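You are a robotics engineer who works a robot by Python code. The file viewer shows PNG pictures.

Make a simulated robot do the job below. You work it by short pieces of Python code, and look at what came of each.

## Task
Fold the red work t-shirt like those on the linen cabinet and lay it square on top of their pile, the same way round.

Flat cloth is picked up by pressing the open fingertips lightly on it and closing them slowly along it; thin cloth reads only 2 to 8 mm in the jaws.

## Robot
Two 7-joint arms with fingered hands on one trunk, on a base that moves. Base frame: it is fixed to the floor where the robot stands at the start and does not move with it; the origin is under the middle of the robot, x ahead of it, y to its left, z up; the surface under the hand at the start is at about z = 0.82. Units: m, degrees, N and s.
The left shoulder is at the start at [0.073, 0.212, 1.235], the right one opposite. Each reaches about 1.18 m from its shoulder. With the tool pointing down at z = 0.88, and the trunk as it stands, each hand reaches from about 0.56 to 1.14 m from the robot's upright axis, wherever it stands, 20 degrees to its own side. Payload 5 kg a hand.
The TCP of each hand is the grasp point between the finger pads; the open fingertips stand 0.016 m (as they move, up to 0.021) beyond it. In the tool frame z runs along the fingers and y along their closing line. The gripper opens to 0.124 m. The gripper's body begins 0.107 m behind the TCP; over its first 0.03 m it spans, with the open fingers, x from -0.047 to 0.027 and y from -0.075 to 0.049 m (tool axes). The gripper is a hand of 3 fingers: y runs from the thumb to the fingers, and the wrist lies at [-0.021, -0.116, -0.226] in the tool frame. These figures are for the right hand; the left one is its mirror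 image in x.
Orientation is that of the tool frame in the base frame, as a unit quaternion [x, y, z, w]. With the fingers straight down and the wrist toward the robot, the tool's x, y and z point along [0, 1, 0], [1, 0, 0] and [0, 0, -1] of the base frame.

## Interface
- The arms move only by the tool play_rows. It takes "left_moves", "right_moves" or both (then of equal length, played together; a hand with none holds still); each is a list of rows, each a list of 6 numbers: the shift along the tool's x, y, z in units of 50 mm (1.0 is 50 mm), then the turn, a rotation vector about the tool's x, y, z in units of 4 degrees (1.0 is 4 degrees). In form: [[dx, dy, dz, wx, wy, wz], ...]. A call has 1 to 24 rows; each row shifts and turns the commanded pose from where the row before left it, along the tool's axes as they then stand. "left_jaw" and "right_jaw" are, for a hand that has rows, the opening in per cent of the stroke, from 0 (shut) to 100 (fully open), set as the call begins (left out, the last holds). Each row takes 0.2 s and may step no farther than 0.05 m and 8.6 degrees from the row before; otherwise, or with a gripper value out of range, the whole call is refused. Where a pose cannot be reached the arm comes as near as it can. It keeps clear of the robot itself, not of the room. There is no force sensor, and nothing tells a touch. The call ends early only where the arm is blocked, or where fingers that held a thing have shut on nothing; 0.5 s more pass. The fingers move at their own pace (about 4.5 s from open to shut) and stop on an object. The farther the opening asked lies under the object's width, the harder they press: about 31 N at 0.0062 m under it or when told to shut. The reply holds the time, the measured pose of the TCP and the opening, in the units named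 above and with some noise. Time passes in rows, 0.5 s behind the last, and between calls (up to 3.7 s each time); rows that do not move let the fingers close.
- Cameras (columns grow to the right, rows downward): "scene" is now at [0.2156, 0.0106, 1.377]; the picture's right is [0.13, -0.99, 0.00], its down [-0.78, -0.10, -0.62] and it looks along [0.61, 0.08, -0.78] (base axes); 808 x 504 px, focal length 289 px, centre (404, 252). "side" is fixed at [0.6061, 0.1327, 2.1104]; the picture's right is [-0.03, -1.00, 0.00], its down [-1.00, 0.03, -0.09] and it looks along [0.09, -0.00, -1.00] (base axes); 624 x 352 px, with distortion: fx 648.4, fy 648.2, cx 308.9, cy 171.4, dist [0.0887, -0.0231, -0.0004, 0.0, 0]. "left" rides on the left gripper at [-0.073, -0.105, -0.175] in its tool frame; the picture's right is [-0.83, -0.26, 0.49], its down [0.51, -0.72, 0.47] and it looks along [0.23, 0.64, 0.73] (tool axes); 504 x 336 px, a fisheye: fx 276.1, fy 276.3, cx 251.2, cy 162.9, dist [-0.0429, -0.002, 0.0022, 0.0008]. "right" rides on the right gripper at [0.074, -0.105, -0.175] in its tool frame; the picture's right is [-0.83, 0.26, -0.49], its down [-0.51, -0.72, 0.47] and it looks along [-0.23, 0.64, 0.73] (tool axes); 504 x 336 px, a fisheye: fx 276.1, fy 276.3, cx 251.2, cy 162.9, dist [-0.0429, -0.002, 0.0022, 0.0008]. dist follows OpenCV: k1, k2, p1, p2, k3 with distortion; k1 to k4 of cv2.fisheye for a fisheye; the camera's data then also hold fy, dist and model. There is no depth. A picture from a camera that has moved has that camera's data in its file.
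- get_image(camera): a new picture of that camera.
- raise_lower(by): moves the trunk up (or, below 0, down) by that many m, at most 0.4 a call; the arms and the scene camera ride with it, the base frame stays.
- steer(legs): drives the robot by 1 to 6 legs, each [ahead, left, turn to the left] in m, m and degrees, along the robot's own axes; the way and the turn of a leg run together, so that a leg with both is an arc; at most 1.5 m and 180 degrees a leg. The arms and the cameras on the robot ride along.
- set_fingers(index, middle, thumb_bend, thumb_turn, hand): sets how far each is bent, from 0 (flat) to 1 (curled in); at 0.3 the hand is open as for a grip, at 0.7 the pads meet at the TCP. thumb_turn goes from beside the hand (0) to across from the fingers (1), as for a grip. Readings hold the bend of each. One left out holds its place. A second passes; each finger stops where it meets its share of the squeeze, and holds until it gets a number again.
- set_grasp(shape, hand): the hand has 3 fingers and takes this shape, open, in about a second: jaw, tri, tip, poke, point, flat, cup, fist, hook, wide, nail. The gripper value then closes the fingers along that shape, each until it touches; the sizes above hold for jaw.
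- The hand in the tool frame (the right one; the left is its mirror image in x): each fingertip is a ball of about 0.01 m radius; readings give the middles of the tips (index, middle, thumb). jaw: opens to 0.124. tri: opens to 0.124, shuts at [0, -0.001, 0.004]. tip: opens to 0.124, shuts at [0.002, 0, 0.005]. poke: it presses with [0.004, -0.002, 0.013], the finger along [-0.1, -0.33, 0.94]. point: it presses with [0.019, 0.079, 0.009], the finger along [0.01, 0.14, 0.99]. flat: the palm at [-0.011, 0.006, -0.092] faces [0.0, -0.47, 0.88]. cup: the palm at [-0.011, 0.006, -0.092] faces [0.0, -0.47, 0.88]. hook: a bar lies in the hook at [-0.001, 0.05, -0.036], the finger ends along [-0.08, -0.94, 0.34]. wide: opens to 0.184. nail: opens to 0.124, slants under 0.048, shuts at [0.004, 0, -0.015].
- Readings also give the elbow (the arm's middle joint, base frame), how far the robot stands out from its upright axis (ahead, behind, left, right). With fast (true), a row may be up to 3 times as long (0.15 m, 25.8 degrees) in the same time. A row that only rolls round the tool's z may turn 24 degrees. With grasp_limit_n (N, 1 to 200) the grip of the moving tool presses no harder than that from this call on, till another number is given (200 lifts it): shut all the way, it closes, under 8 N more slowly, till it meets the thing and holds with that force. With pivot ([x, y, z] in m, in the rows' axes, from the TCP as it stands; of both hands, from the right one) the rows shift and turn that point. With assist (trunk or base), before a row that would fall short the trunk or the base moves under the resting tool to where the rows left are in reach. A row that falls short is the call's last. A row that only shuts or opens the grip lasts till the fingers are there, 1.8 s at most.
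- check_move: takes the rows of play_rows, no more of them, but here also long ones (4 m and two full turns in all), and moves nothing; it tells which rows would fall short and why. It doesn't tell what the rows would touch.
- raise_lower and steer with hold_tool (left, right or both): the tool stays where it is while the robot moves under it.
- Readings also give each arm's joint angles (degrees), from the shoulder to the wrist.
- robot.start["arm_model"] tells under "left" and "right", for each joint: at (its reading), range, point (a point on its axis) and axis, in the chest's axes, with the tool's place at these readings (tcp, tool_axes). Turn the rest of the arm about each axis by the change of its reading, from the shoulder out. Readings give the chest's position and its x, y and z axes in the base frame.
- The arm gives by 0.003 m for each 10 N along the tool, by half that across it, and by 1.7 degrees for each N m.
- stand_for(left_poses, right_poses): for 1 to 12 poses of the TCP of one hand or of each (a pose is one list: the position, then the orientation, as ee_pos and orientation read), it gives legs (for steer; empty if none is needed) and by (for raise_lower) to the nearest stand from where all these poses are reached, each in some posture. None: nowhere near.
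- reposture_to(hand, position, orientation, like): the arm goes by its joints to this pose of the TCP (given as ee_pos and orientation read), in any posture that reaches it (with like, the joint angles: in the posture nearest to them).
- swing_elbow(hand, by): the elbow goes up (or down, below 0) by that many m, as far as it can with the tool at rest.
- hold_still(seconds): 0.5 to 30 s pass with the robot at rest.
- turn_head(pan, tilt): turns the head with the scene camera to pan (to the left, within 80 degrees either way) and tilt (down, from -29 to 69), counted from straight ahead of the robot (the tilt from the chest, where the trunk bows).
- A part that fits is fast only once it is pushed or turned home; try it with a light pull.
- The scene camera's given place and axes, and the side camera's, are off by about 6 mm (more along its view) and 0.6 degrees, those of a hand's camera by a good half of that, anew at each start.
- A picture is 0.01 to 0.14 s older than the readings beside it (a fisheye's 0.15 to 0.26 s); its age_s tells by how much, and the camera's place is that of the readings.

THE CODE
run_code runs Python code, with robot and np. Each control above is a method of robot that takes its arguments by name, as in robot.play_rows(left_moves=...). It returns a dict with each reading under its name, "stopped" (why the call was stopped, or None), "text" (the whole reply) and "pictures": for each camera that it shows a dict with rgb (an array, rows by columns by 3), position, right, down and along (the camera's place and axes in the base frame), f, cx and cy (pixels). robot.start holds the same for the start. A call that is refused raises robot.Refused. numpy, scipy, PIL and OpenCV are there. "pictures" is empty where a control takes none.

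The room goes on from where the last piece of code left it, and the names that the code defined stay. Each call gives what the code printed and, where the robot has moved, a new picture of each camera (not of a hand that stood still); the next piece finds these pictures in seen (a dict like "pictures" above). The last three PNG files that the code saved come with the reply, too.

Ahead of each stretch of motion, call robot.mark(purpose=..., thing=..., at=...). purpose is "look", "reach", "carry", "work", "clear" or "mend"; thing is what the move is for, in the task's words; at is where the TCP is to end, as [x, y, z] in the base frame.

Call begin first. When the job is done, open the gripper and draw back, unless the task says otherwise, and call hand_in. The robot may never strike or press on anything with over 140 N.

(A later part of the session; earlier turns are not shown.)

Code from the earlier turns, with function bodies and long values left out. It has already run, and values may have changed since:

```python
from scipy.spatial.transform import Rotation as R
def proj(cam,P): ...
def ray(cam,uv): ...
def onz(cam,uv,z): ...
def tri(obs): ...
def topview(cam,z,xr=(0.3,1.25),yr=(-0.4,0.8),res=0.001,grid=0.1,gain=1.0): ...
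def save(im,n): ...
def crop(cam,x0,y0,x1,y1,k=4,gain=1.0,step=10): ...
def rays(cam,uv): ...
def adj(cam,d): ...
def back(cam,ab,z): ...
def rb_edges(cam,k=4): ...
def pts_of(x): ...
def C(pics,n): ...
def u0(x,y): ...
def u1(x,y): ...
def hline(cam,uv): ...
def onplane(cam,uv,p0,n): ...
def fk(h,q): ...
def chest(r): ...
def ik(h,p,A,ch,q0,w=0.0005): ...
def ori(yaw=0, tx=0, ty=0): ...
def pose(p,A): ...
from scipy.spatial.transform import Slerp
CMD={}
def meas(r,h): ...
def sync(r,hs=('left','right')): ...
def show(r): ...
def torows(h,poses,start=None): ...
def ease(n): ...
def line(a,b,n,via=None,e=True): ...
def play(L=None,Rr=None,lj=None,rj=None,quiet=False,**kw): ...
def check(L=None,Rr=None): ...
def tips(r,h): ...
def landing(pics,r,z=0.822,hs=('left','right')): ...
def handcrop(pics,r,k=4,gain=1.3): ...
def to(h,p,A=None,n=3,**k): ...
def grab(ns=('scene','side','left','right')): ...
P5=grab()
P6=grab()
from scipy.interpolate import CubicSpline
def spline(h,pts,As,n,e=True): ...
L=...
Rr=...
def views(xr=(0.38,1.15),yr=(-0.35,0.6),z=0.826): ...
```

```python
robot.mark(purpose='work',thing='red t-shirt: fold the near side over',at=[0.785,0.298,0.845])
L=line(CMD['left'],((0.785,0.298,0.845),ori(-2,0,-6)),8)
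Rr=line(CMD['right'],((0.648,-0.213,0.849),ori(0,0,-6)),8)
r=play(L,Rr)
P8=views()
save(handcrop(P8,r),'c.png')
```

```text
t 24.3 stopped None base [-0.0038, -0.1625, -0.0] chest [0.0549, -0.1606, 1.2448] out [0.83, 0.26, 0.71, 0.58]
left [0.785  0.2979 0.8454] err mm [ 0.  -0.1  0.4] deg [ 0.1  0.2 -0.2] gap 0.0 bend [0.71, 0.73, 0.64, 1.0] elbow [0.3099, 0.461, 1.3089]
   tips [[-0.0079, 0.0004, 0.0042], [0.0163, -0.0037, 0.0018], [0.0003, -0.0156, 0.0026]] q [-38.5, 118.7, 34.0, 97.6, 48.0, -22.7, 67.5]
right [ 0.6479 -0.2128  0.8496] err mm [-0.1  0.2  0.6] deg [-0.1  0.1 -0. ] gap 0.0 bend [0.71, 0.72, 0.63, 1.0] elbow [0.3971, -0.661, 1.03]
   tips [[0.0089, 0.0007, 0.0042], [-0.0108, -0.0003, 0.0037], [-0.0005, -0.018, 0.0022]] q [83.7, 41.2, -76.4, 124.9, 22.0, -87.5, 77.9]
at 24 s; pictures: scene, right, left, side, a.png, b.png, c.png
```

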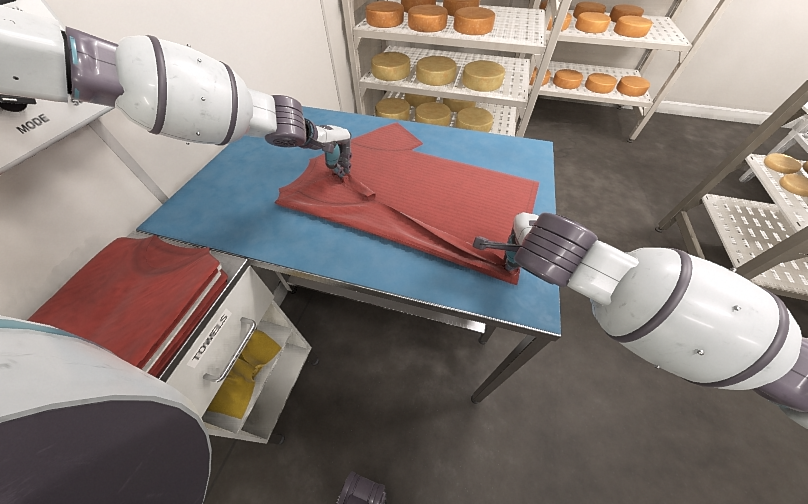

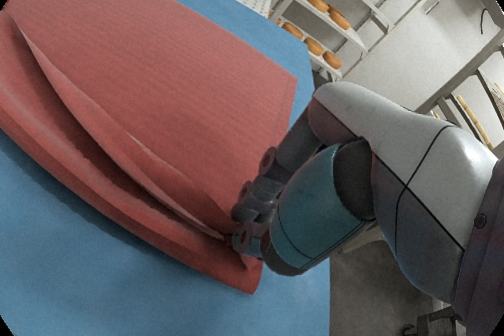

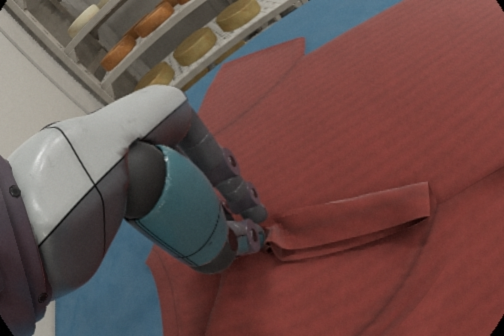

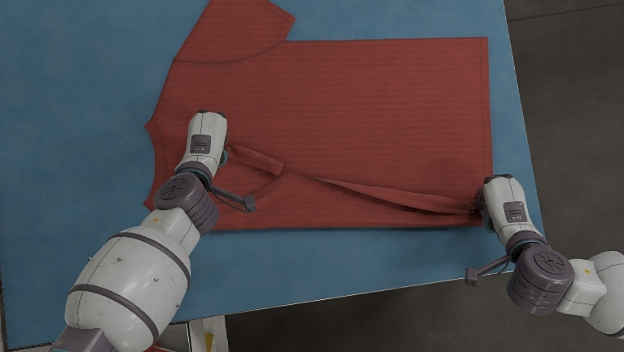

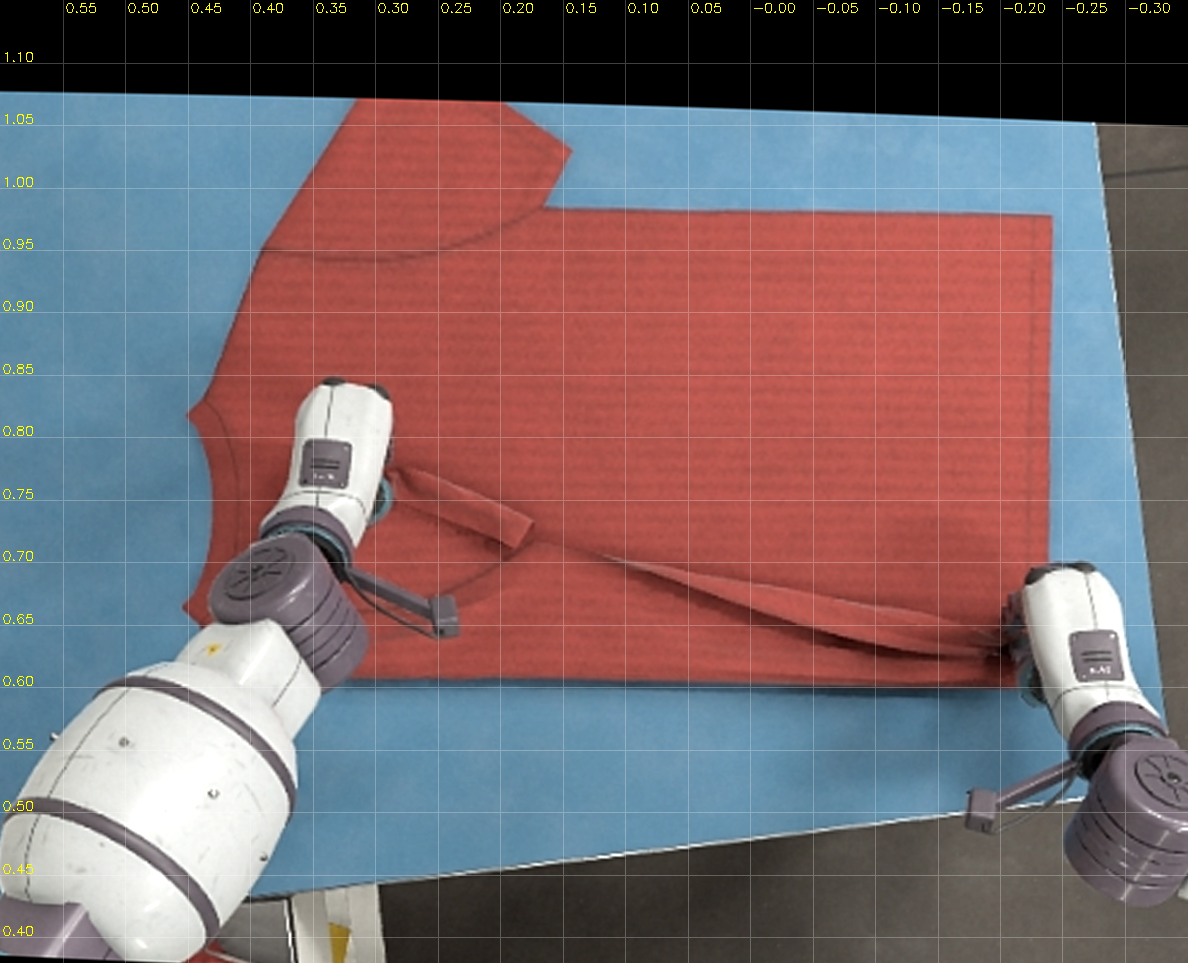

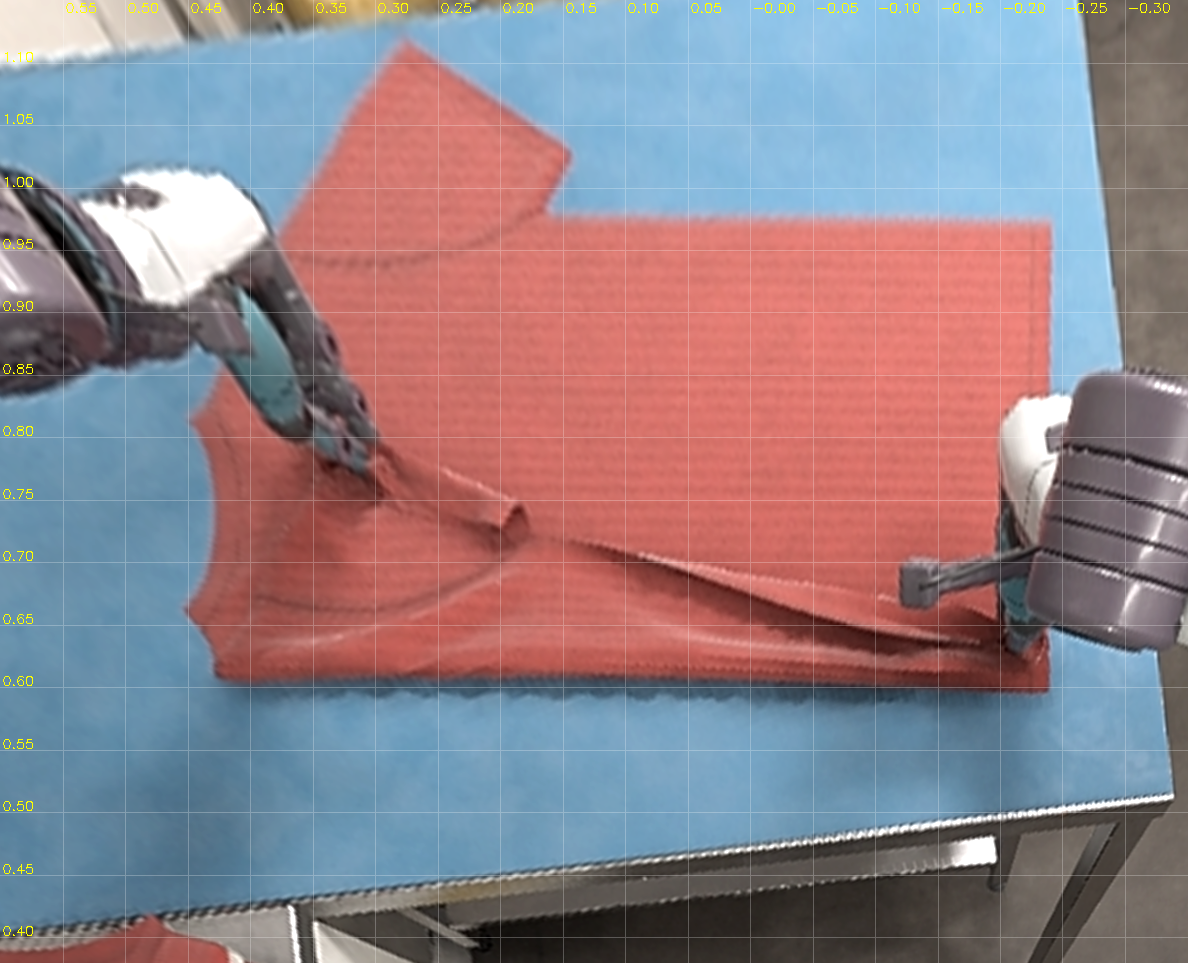

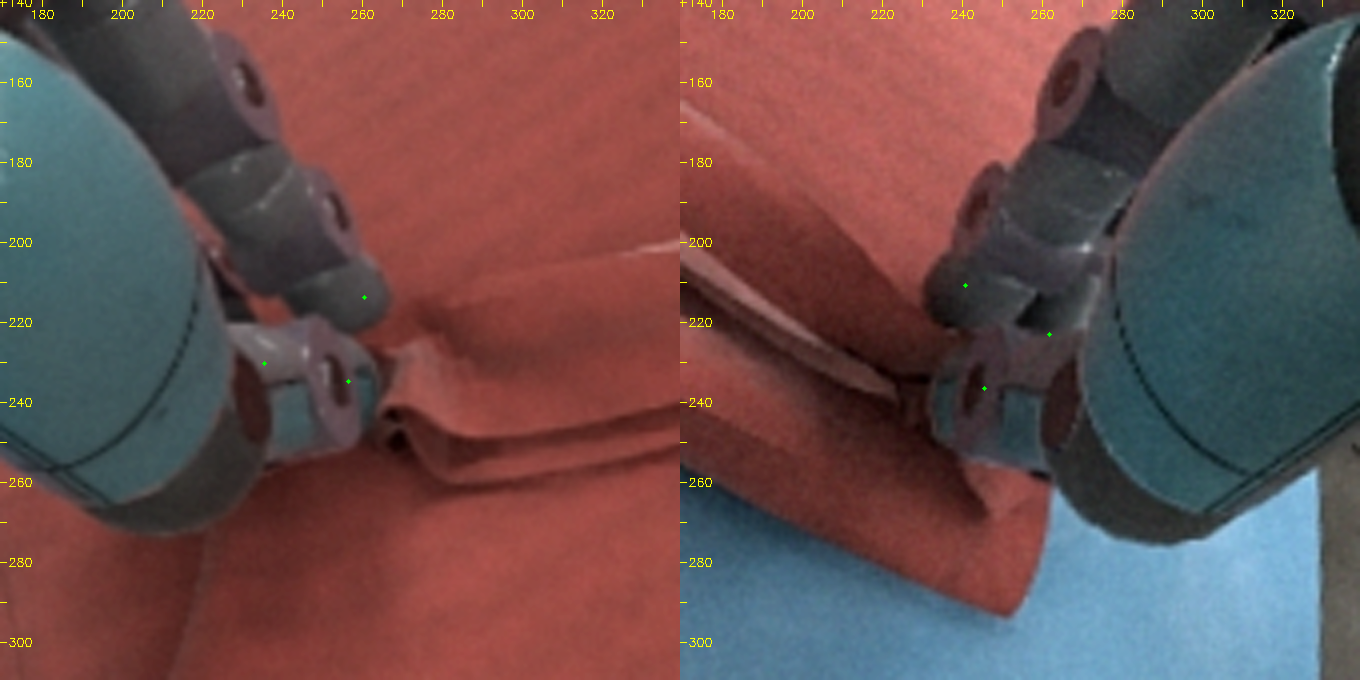

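```python
robot.mark(purpose='clear',thing='near flap of the red t-shirt',at=[0.78,0.298,0.845])
L=line(CMD['left'],((0.778,0.298,0.845),ori(-2,0,-6)),6)
Rr=line(CMD['right'],((0.641,-0.213,0.849),ori(0,0,-6)),6)
r=play(L,Rr,25,25)
P9=views()
save(handcrop(P9,r),'c.png')
```

```text
t 26.6 stopped None base [-0.0038, -0.1625, -0.0] chest [0.0551, -0.1606, 1.2447] out [0.85, 0.26, 0.72, 0.59]
left [0.7784 0.2977 0.8453] err mm [ 0.4 -0.3  0.3] deg [ 0.2  0.2 -0.1] gap 0.0304 bend [0.6, 0.6, 0.6, 1.0] elbow [0.3041, 0.4649, 1.307]
   tips [[-0.008, 0.0254, 0.005], [0.0162, 0.0246, 0.0045], [-0.0001, -0.0268, 0.0034]] q [-38.3, 117.8, 34.1, 98.6, 47.1, -23.3, 67.7]
right [ 0.6409 -0.2135  0.8493] err mm [-0.1 -0.5  0.3] deg [-0.2  0.1 -0. ] gap 0.0311 bend [0.6, 0.6, 0.6, 1.0] elbow [0.3962, -0.6629, 1.032]
   tips [[0.0083, 0.0253, 0.0052], [-0.0162, 0.0254, 0.0047], [0.0005, -0.0269, 0.0042]] q [84.0, 41.5, -77.1, 125.9, 21.9, -87.9, 78.7]
at 27 s; pictures: scene, right, left, side, a.png, b.png, c.png
```

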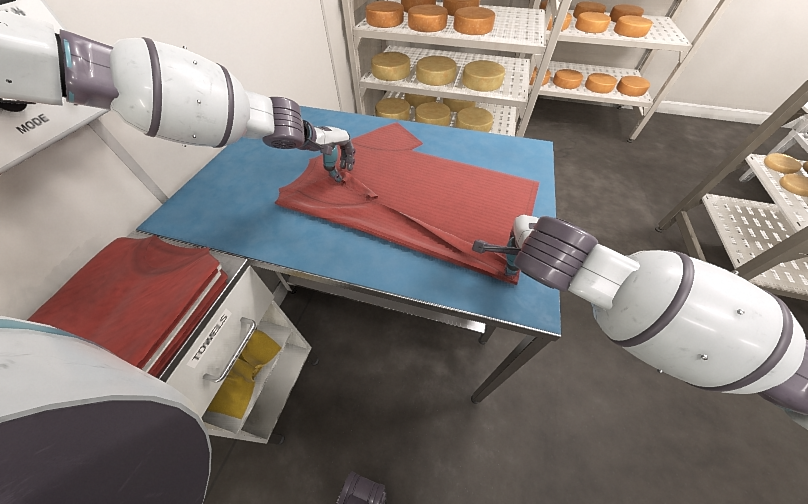

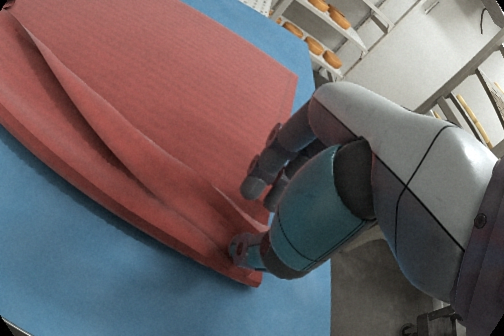

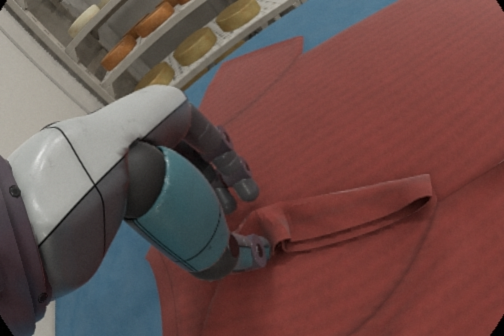

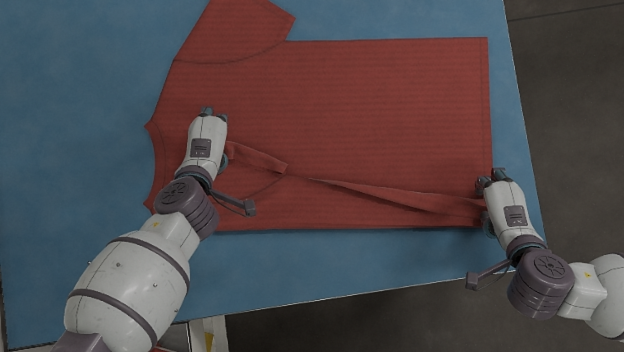

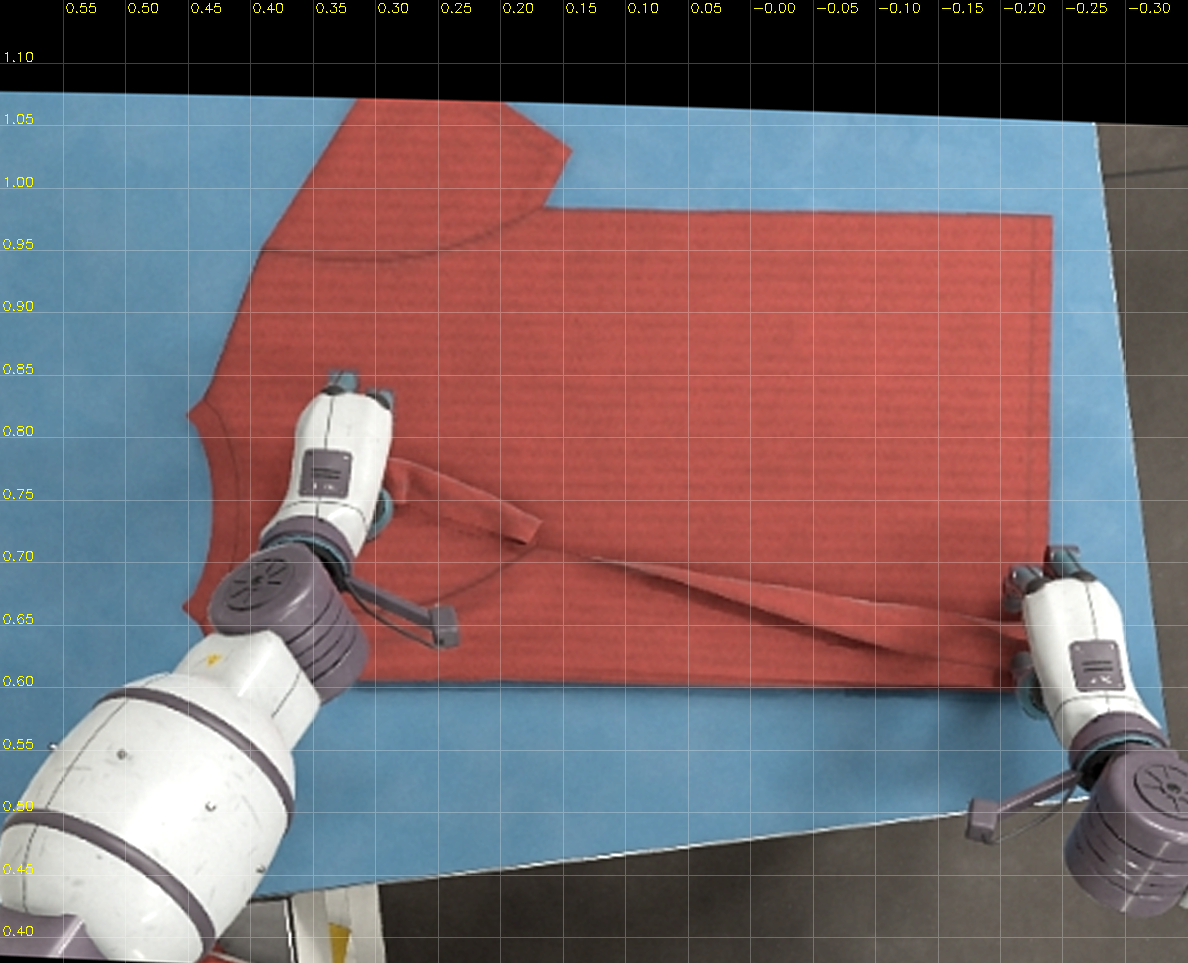

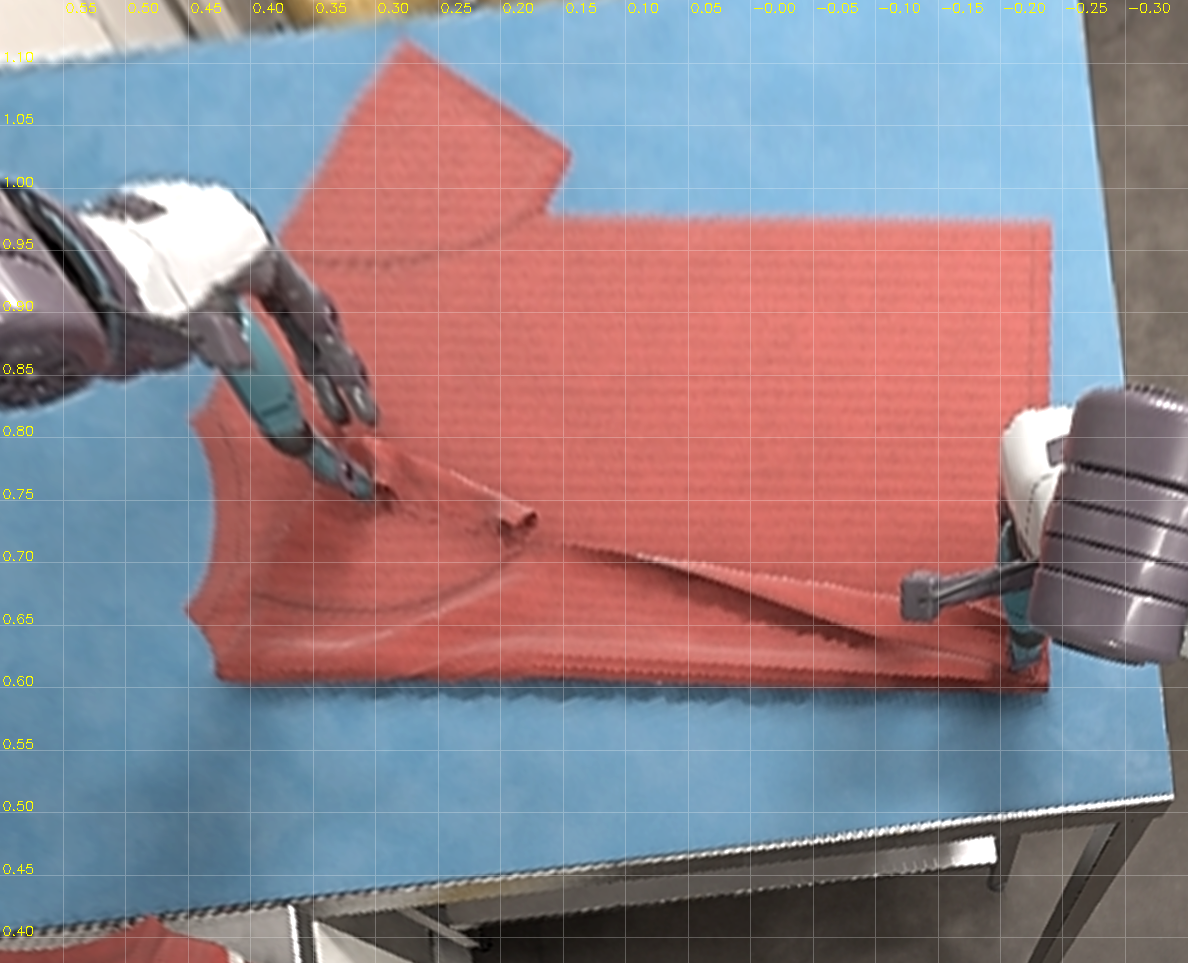

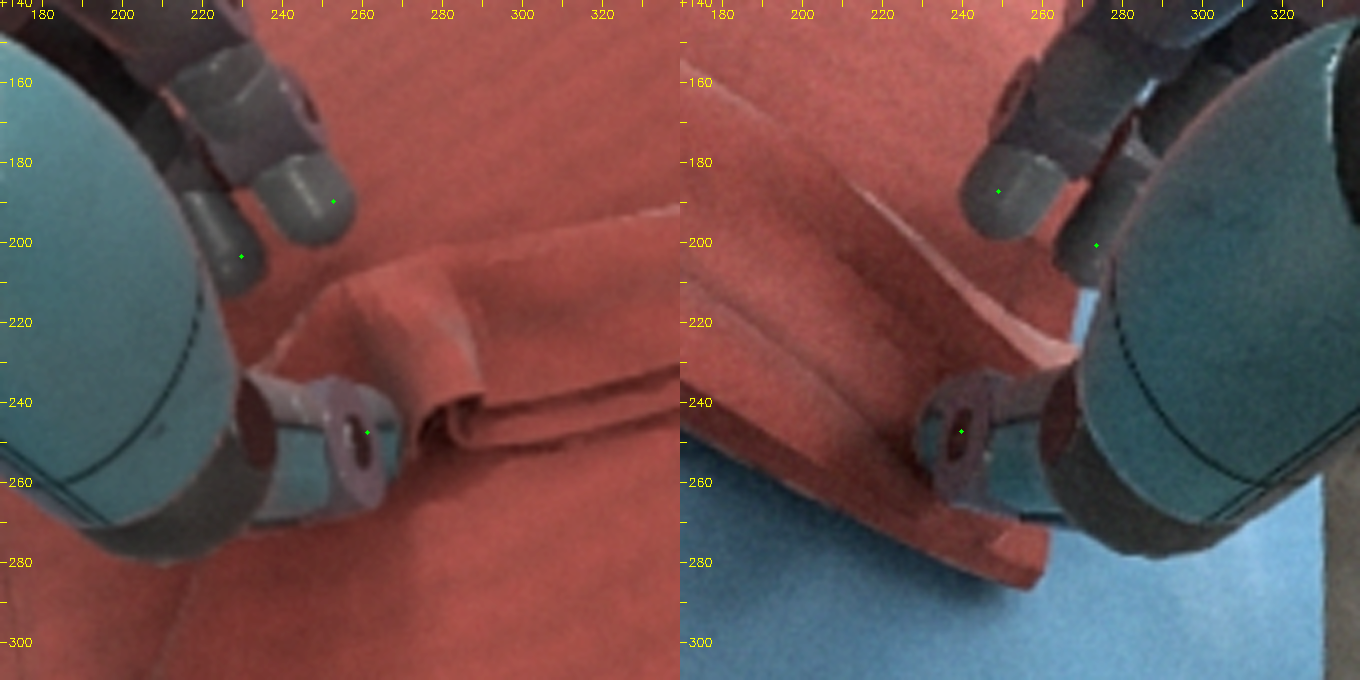

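```python
robot.mark(purpose='work',thing='red t-shirt: smooth the near flap outward',at=[0.87,0.295,0.842])
L=spline('left',[(0.80,0.297,0.8415),(0.835,0.296,0.841),(0.87,0.295,0.841)],[ori(-2,0,-7)]*3,10)
Rr=spline('right',[(0.662,-0.214,0.8465),(0.697,-0.214,0.846),(0.732,-0.214,0.846)],[ori(0,0,-7)]*3,10)
r=play(L,Rr)
P10=views()
save(handcrop(P10,r),'c.png')
```

```text
t 29.1 stopped None base [-0.0037, -0.1625, -0.0] chest [0.0552, -0.1608, 1.244] out [0.94, 0.26, 0.66, 0.57]
left [0.8704 0.2942 0.8417] err mm [ 0.4 -0.8  0.7] deg [ 0.1  0.  -0.2] gap 0.0304 bend [0.6, 0.6, 0.6, 1.0] elbow [0.385, 0.4061, 1.317]
   tips [[-0.008, 0.0254, 0.005], [0.0162, 0.0246, 0.0045], [0.0011, -0.0257, 0.0042]] q [-42.4, 129.9, 32.5, 83.9, 57.3, -14.9, 65.9]
right [ 0.7315 -0.2135  0.8473] err mm [-0.5  0.5  1.3] deg [0.2 0.4 0. ] gap 0.0297 bend [0.6, 0.6, 0.61, 1.0] elbow [0.4189, -0.643, 1.0412]
   tips [[0.0083, 0.0253, 0.0052], [-0.0151, 0.0251, 0.0039], [-0.0001, -0.027, 0.0047]] q [86.9, 38.6, -75.8, 113.7, 24.7, -80.2, 73.6]
at 29 s; pictures: scene, right, left, side, a.png, b.png, c.png
```

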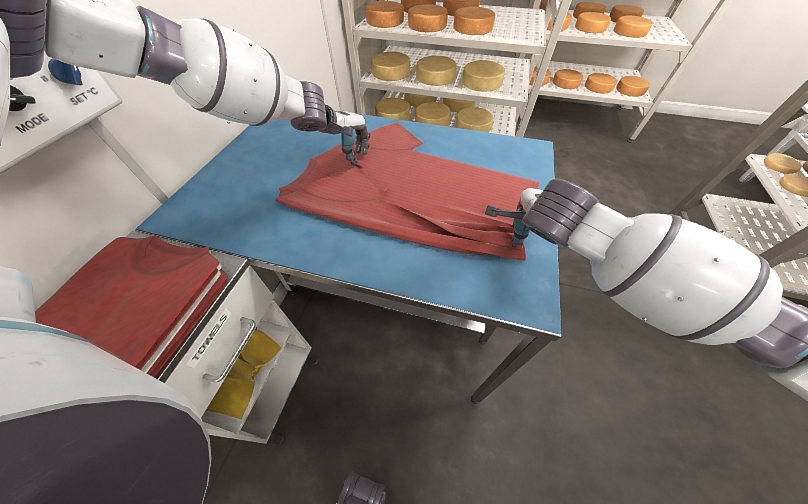

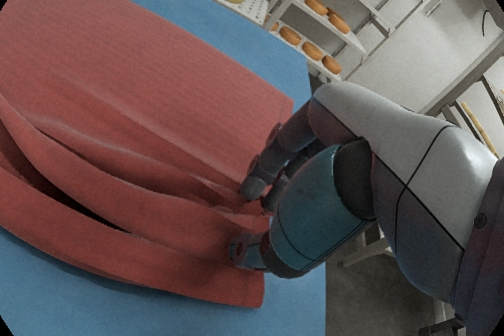

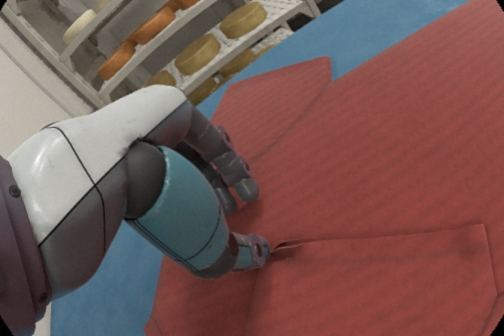

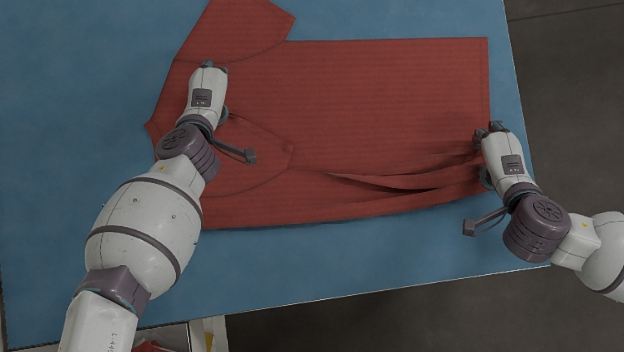

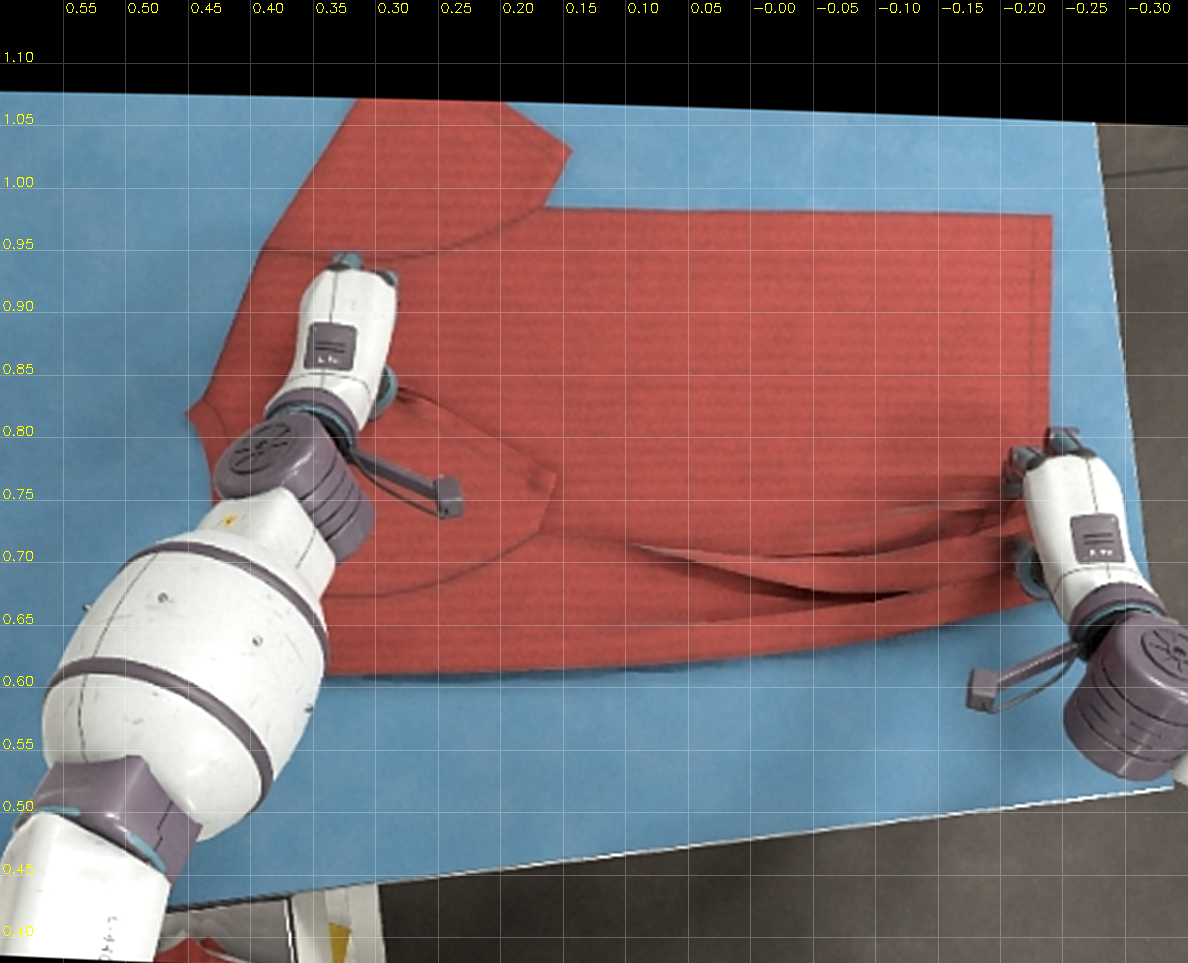

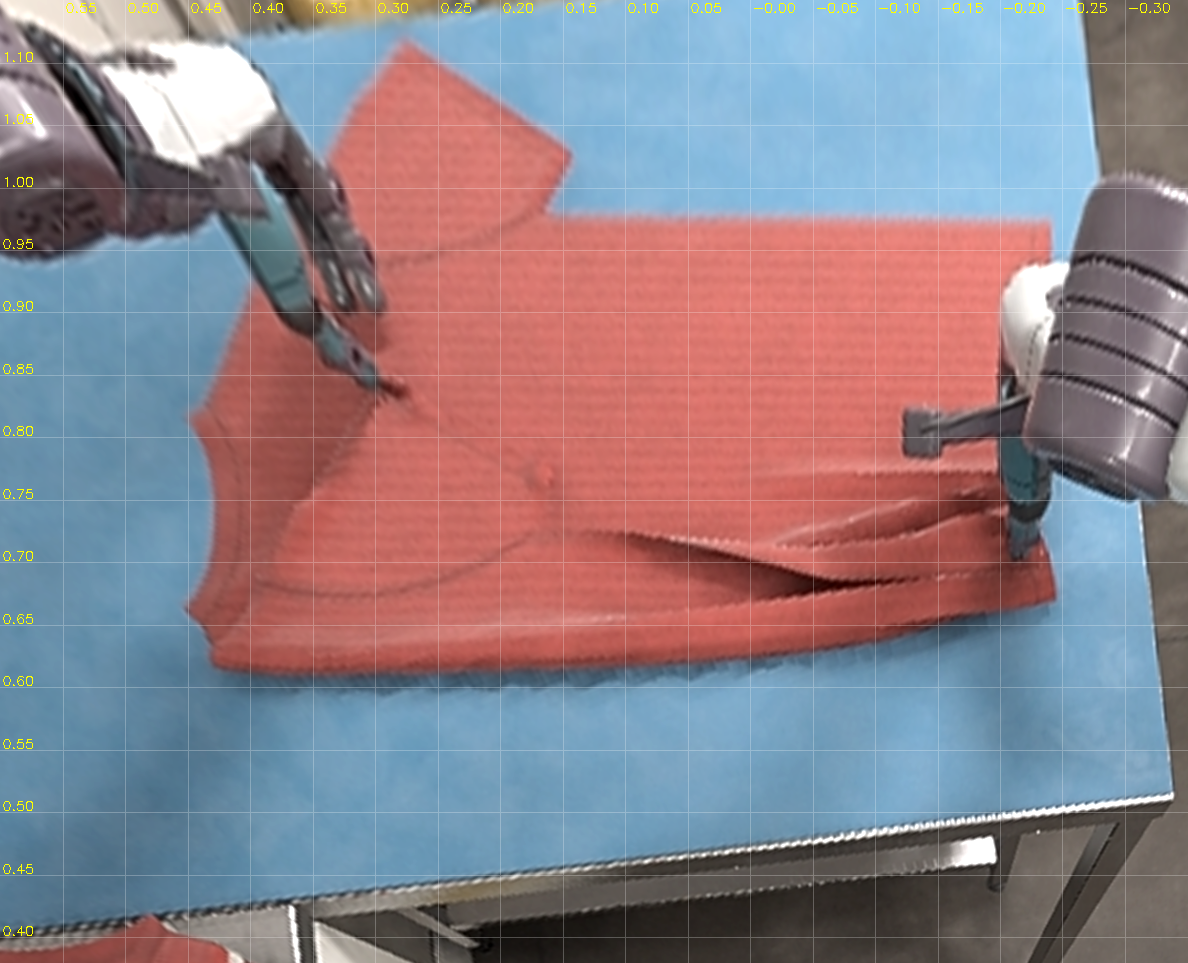

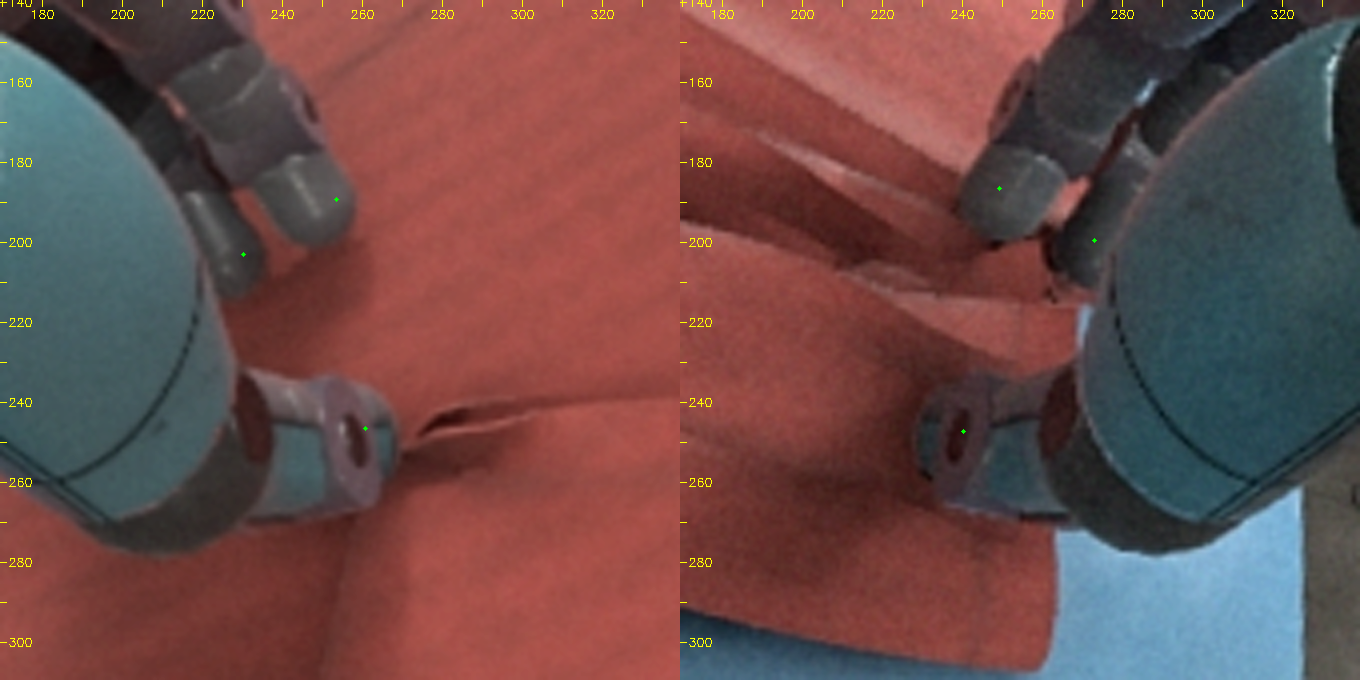

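```python
robot.mark(purpose='mend',thing='rucked hem end of the red t-shirt',at=[0.653,-0.214,0.846])
L=line(CMD['left'],((0.90,0.293,0.90),ori(0,0,-7)),10,via=(0.875,0.295,0.875))
Rr=line(CMD['right'],((0.653,-0.214,0.8455),ori(0,0,-7)),10)
r=play(L,Rr)
P11=views()
save(handcrop(P11,r),'c.png')
```

```text
t 31.9 stopped None base [-0.0038, -0.1625, -0.0] chest [0.0553, -0.1607, 1.2437] out [0.97, 0.26, 0.64, 0.59]
left [0.9    0.2926 0.9   ] err mm [ 0.  -0.4  0. ] deg [-0.1  0.1 -0.5] gap 0.0311 bend [0.6, 0.6, 0.6, 1.0] elbow [0.3951, 0.3851, 1.355]
   tips [[-0.008, 0.0254, 0.005], [0.0162, 0.0246, 0.0045], [0.0006, -0.0272, 0.0036]] q [-36.8, 133.8, 28.9, 81.3, 75.7, -15.3, 53.4]
right [ 0.653  -0.214   0.8466] err mm [0.  0.  1.1] deg [ 0.3  0.3 -0.1] gap 0.0308 bend [0.6, 0.6, 0.6, 1.0] elbow [0.395, -0.6619, 1.028]
   tips [[0.0083, 0.0253, 0.0052], [-0.0151, 0.0251, 0.0039], [0.0, -0.0265, 0.0033]] q [83.7, 41.4, -76.6, 124.6, 21.0, -86.5, 78.2]
at 32 s; pictures: scene, right, left, side, a.png, b.png, c.png
```

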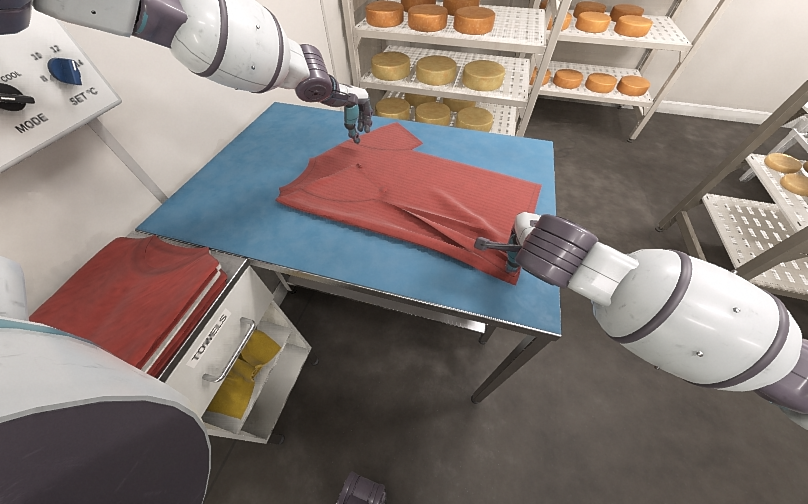

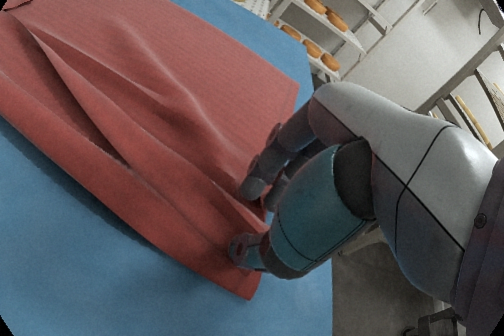

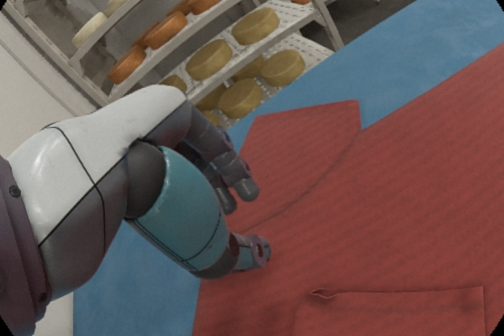

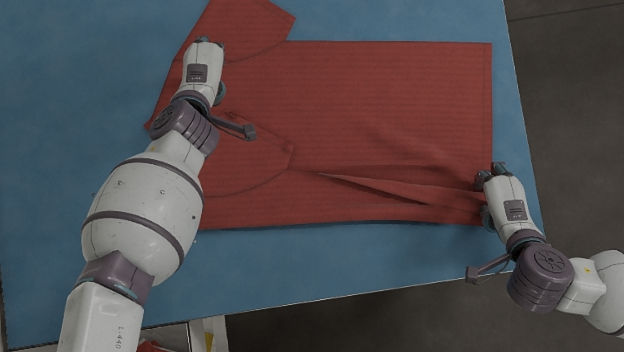

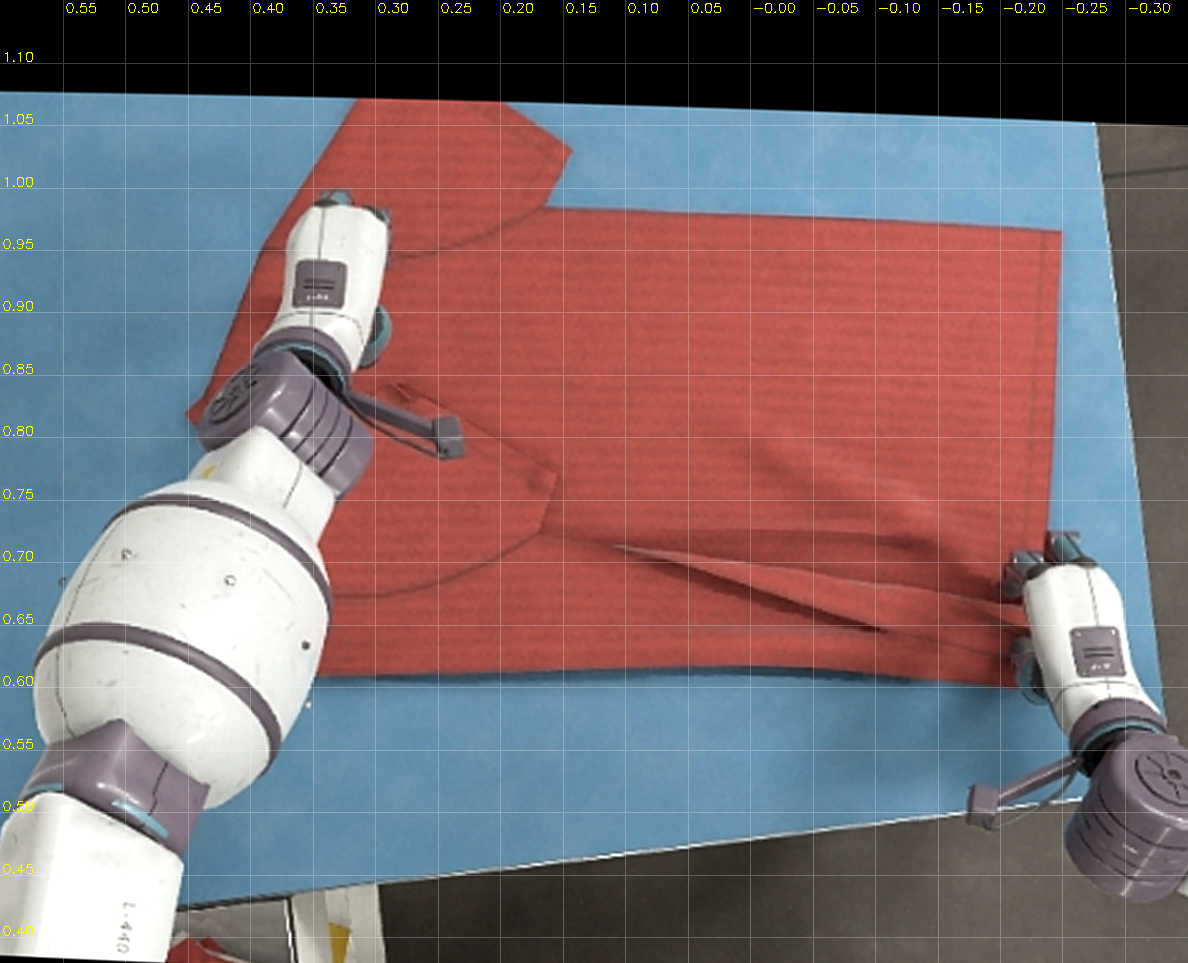

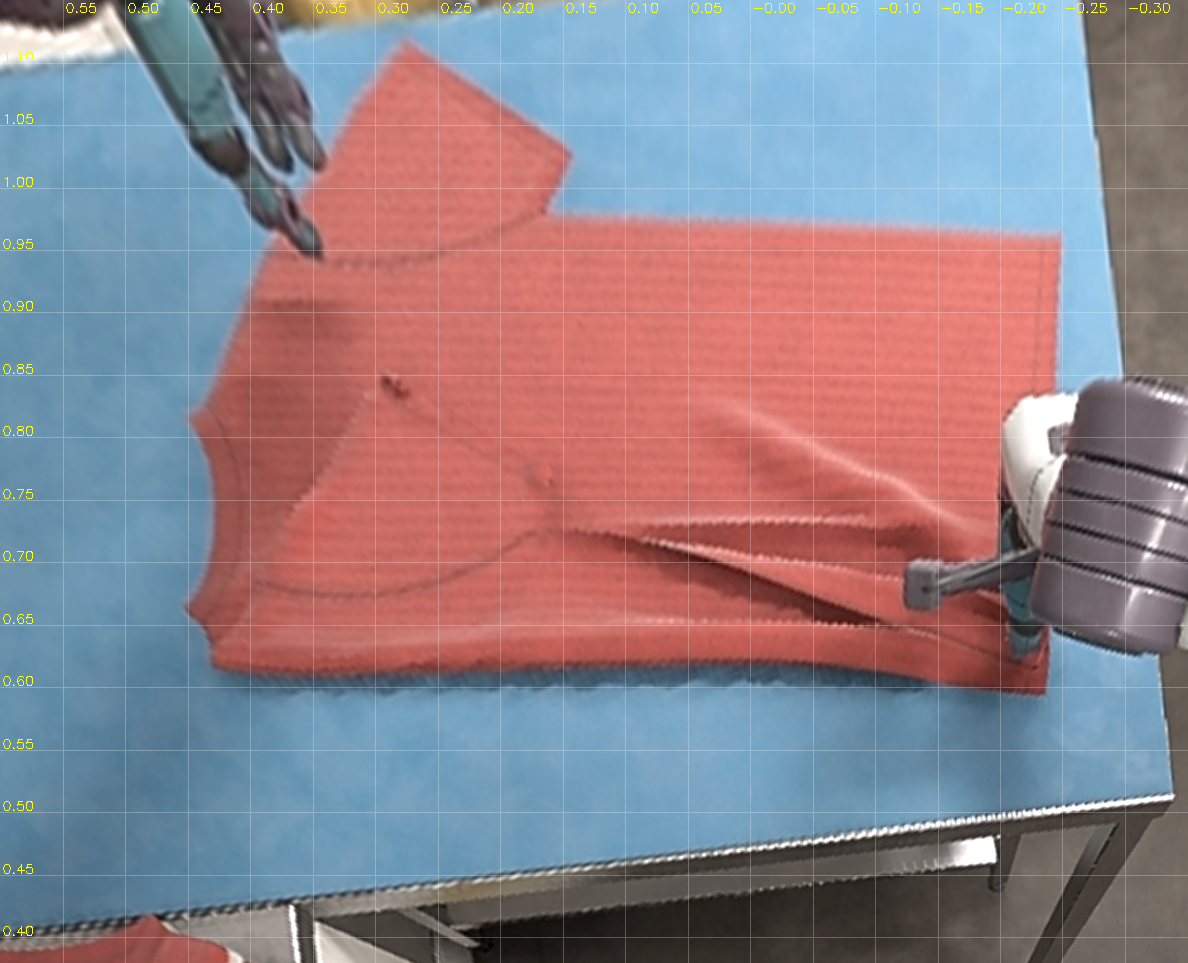

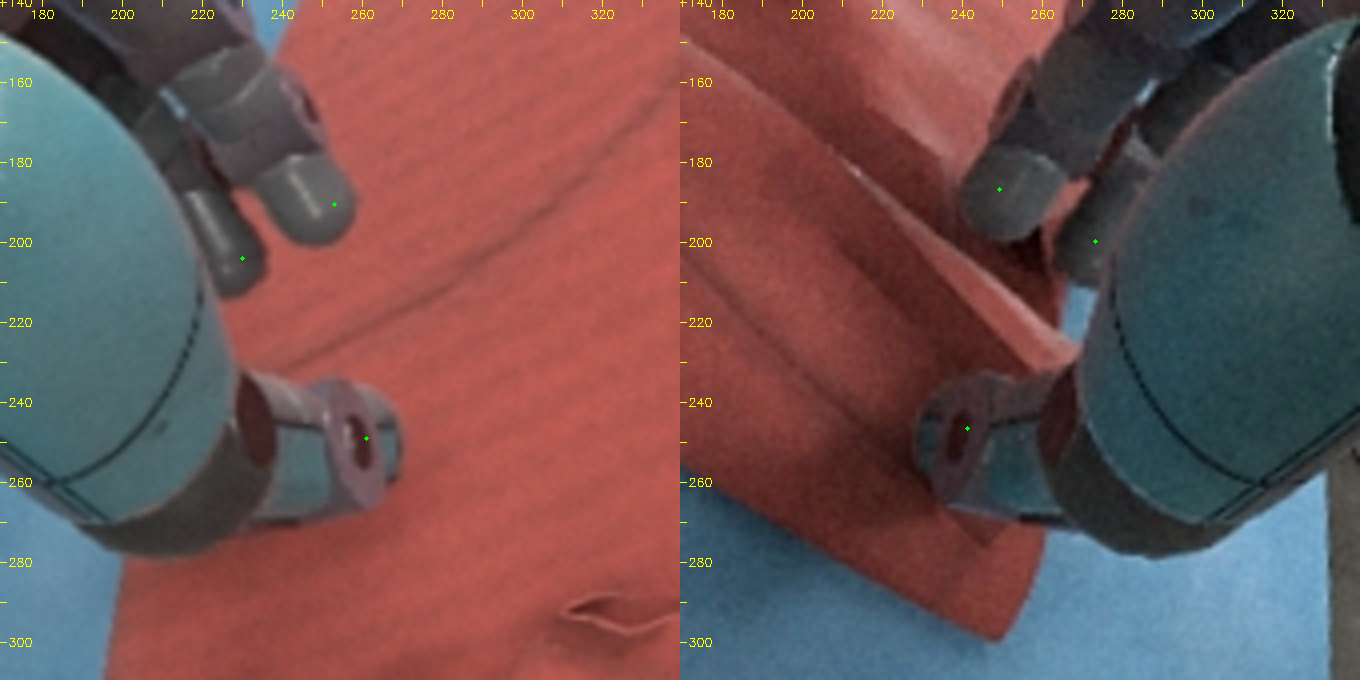

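```python
robot.mark(purpose='mend',thing='turned-back strip at the hem of the red t-shirt',at=[0.70,-0.214,0.8495])
Rr=line(CMD['right'],((0.654,-0.214,0.8495),ori(0,0,-9)),2)
Rr+=line(Rr[-1],((0.70,-0.214,0.8495),ori(0,0,-9)),6)
r=play(None,Rr)
P12=views()
save(handcrop(P12,r),'c.png')
```

```text
t 33.9 stopped None base [-0.0038, -0.1625, -0.0] chest [0.0552, -0.1607, 1.2443] out [0.97, 0.26, 0.64, 0.58]
left [0.9001 0.2922 0.9005] err mm [ 0.1 -0.8  0.5] deg [-0.1  0.1 -0.5] gap 0.0311 bend [0.6, 0.6, 0.6, 1.0] elbow [0.3959, 0.3849, 1.3551]
   tips [[-0.008, 0.0254, 0.005], [0.0162, 0.0246, 0.0045], [0.0006, -0.0272, 0.0036]] q [-36.8, 133.8, 28.9, 81.3, 75.6, -15.3, 53.6]
right [ 0.6996 -0.2136  0.85  ] err mm [-0.4  0.4  0.5] deg [-0.1  0.1 -0.2] gap 0.0318 bend [0.6, 0.6, 0.59, 1.0] elbow [0.408, -0.653, 1.0359]
   tips [[0.0083, 0.0253, 0.0052], [-0.0151, 0.0251, 0.0039], [0.0001, -0.0263, 0.003]] q [85.5, 40.1, -76.8, 119.2, 20.5, -82.9, 76.5]
at 34 s; pictures: scene, right, side, a.png, b.png, c.png
```

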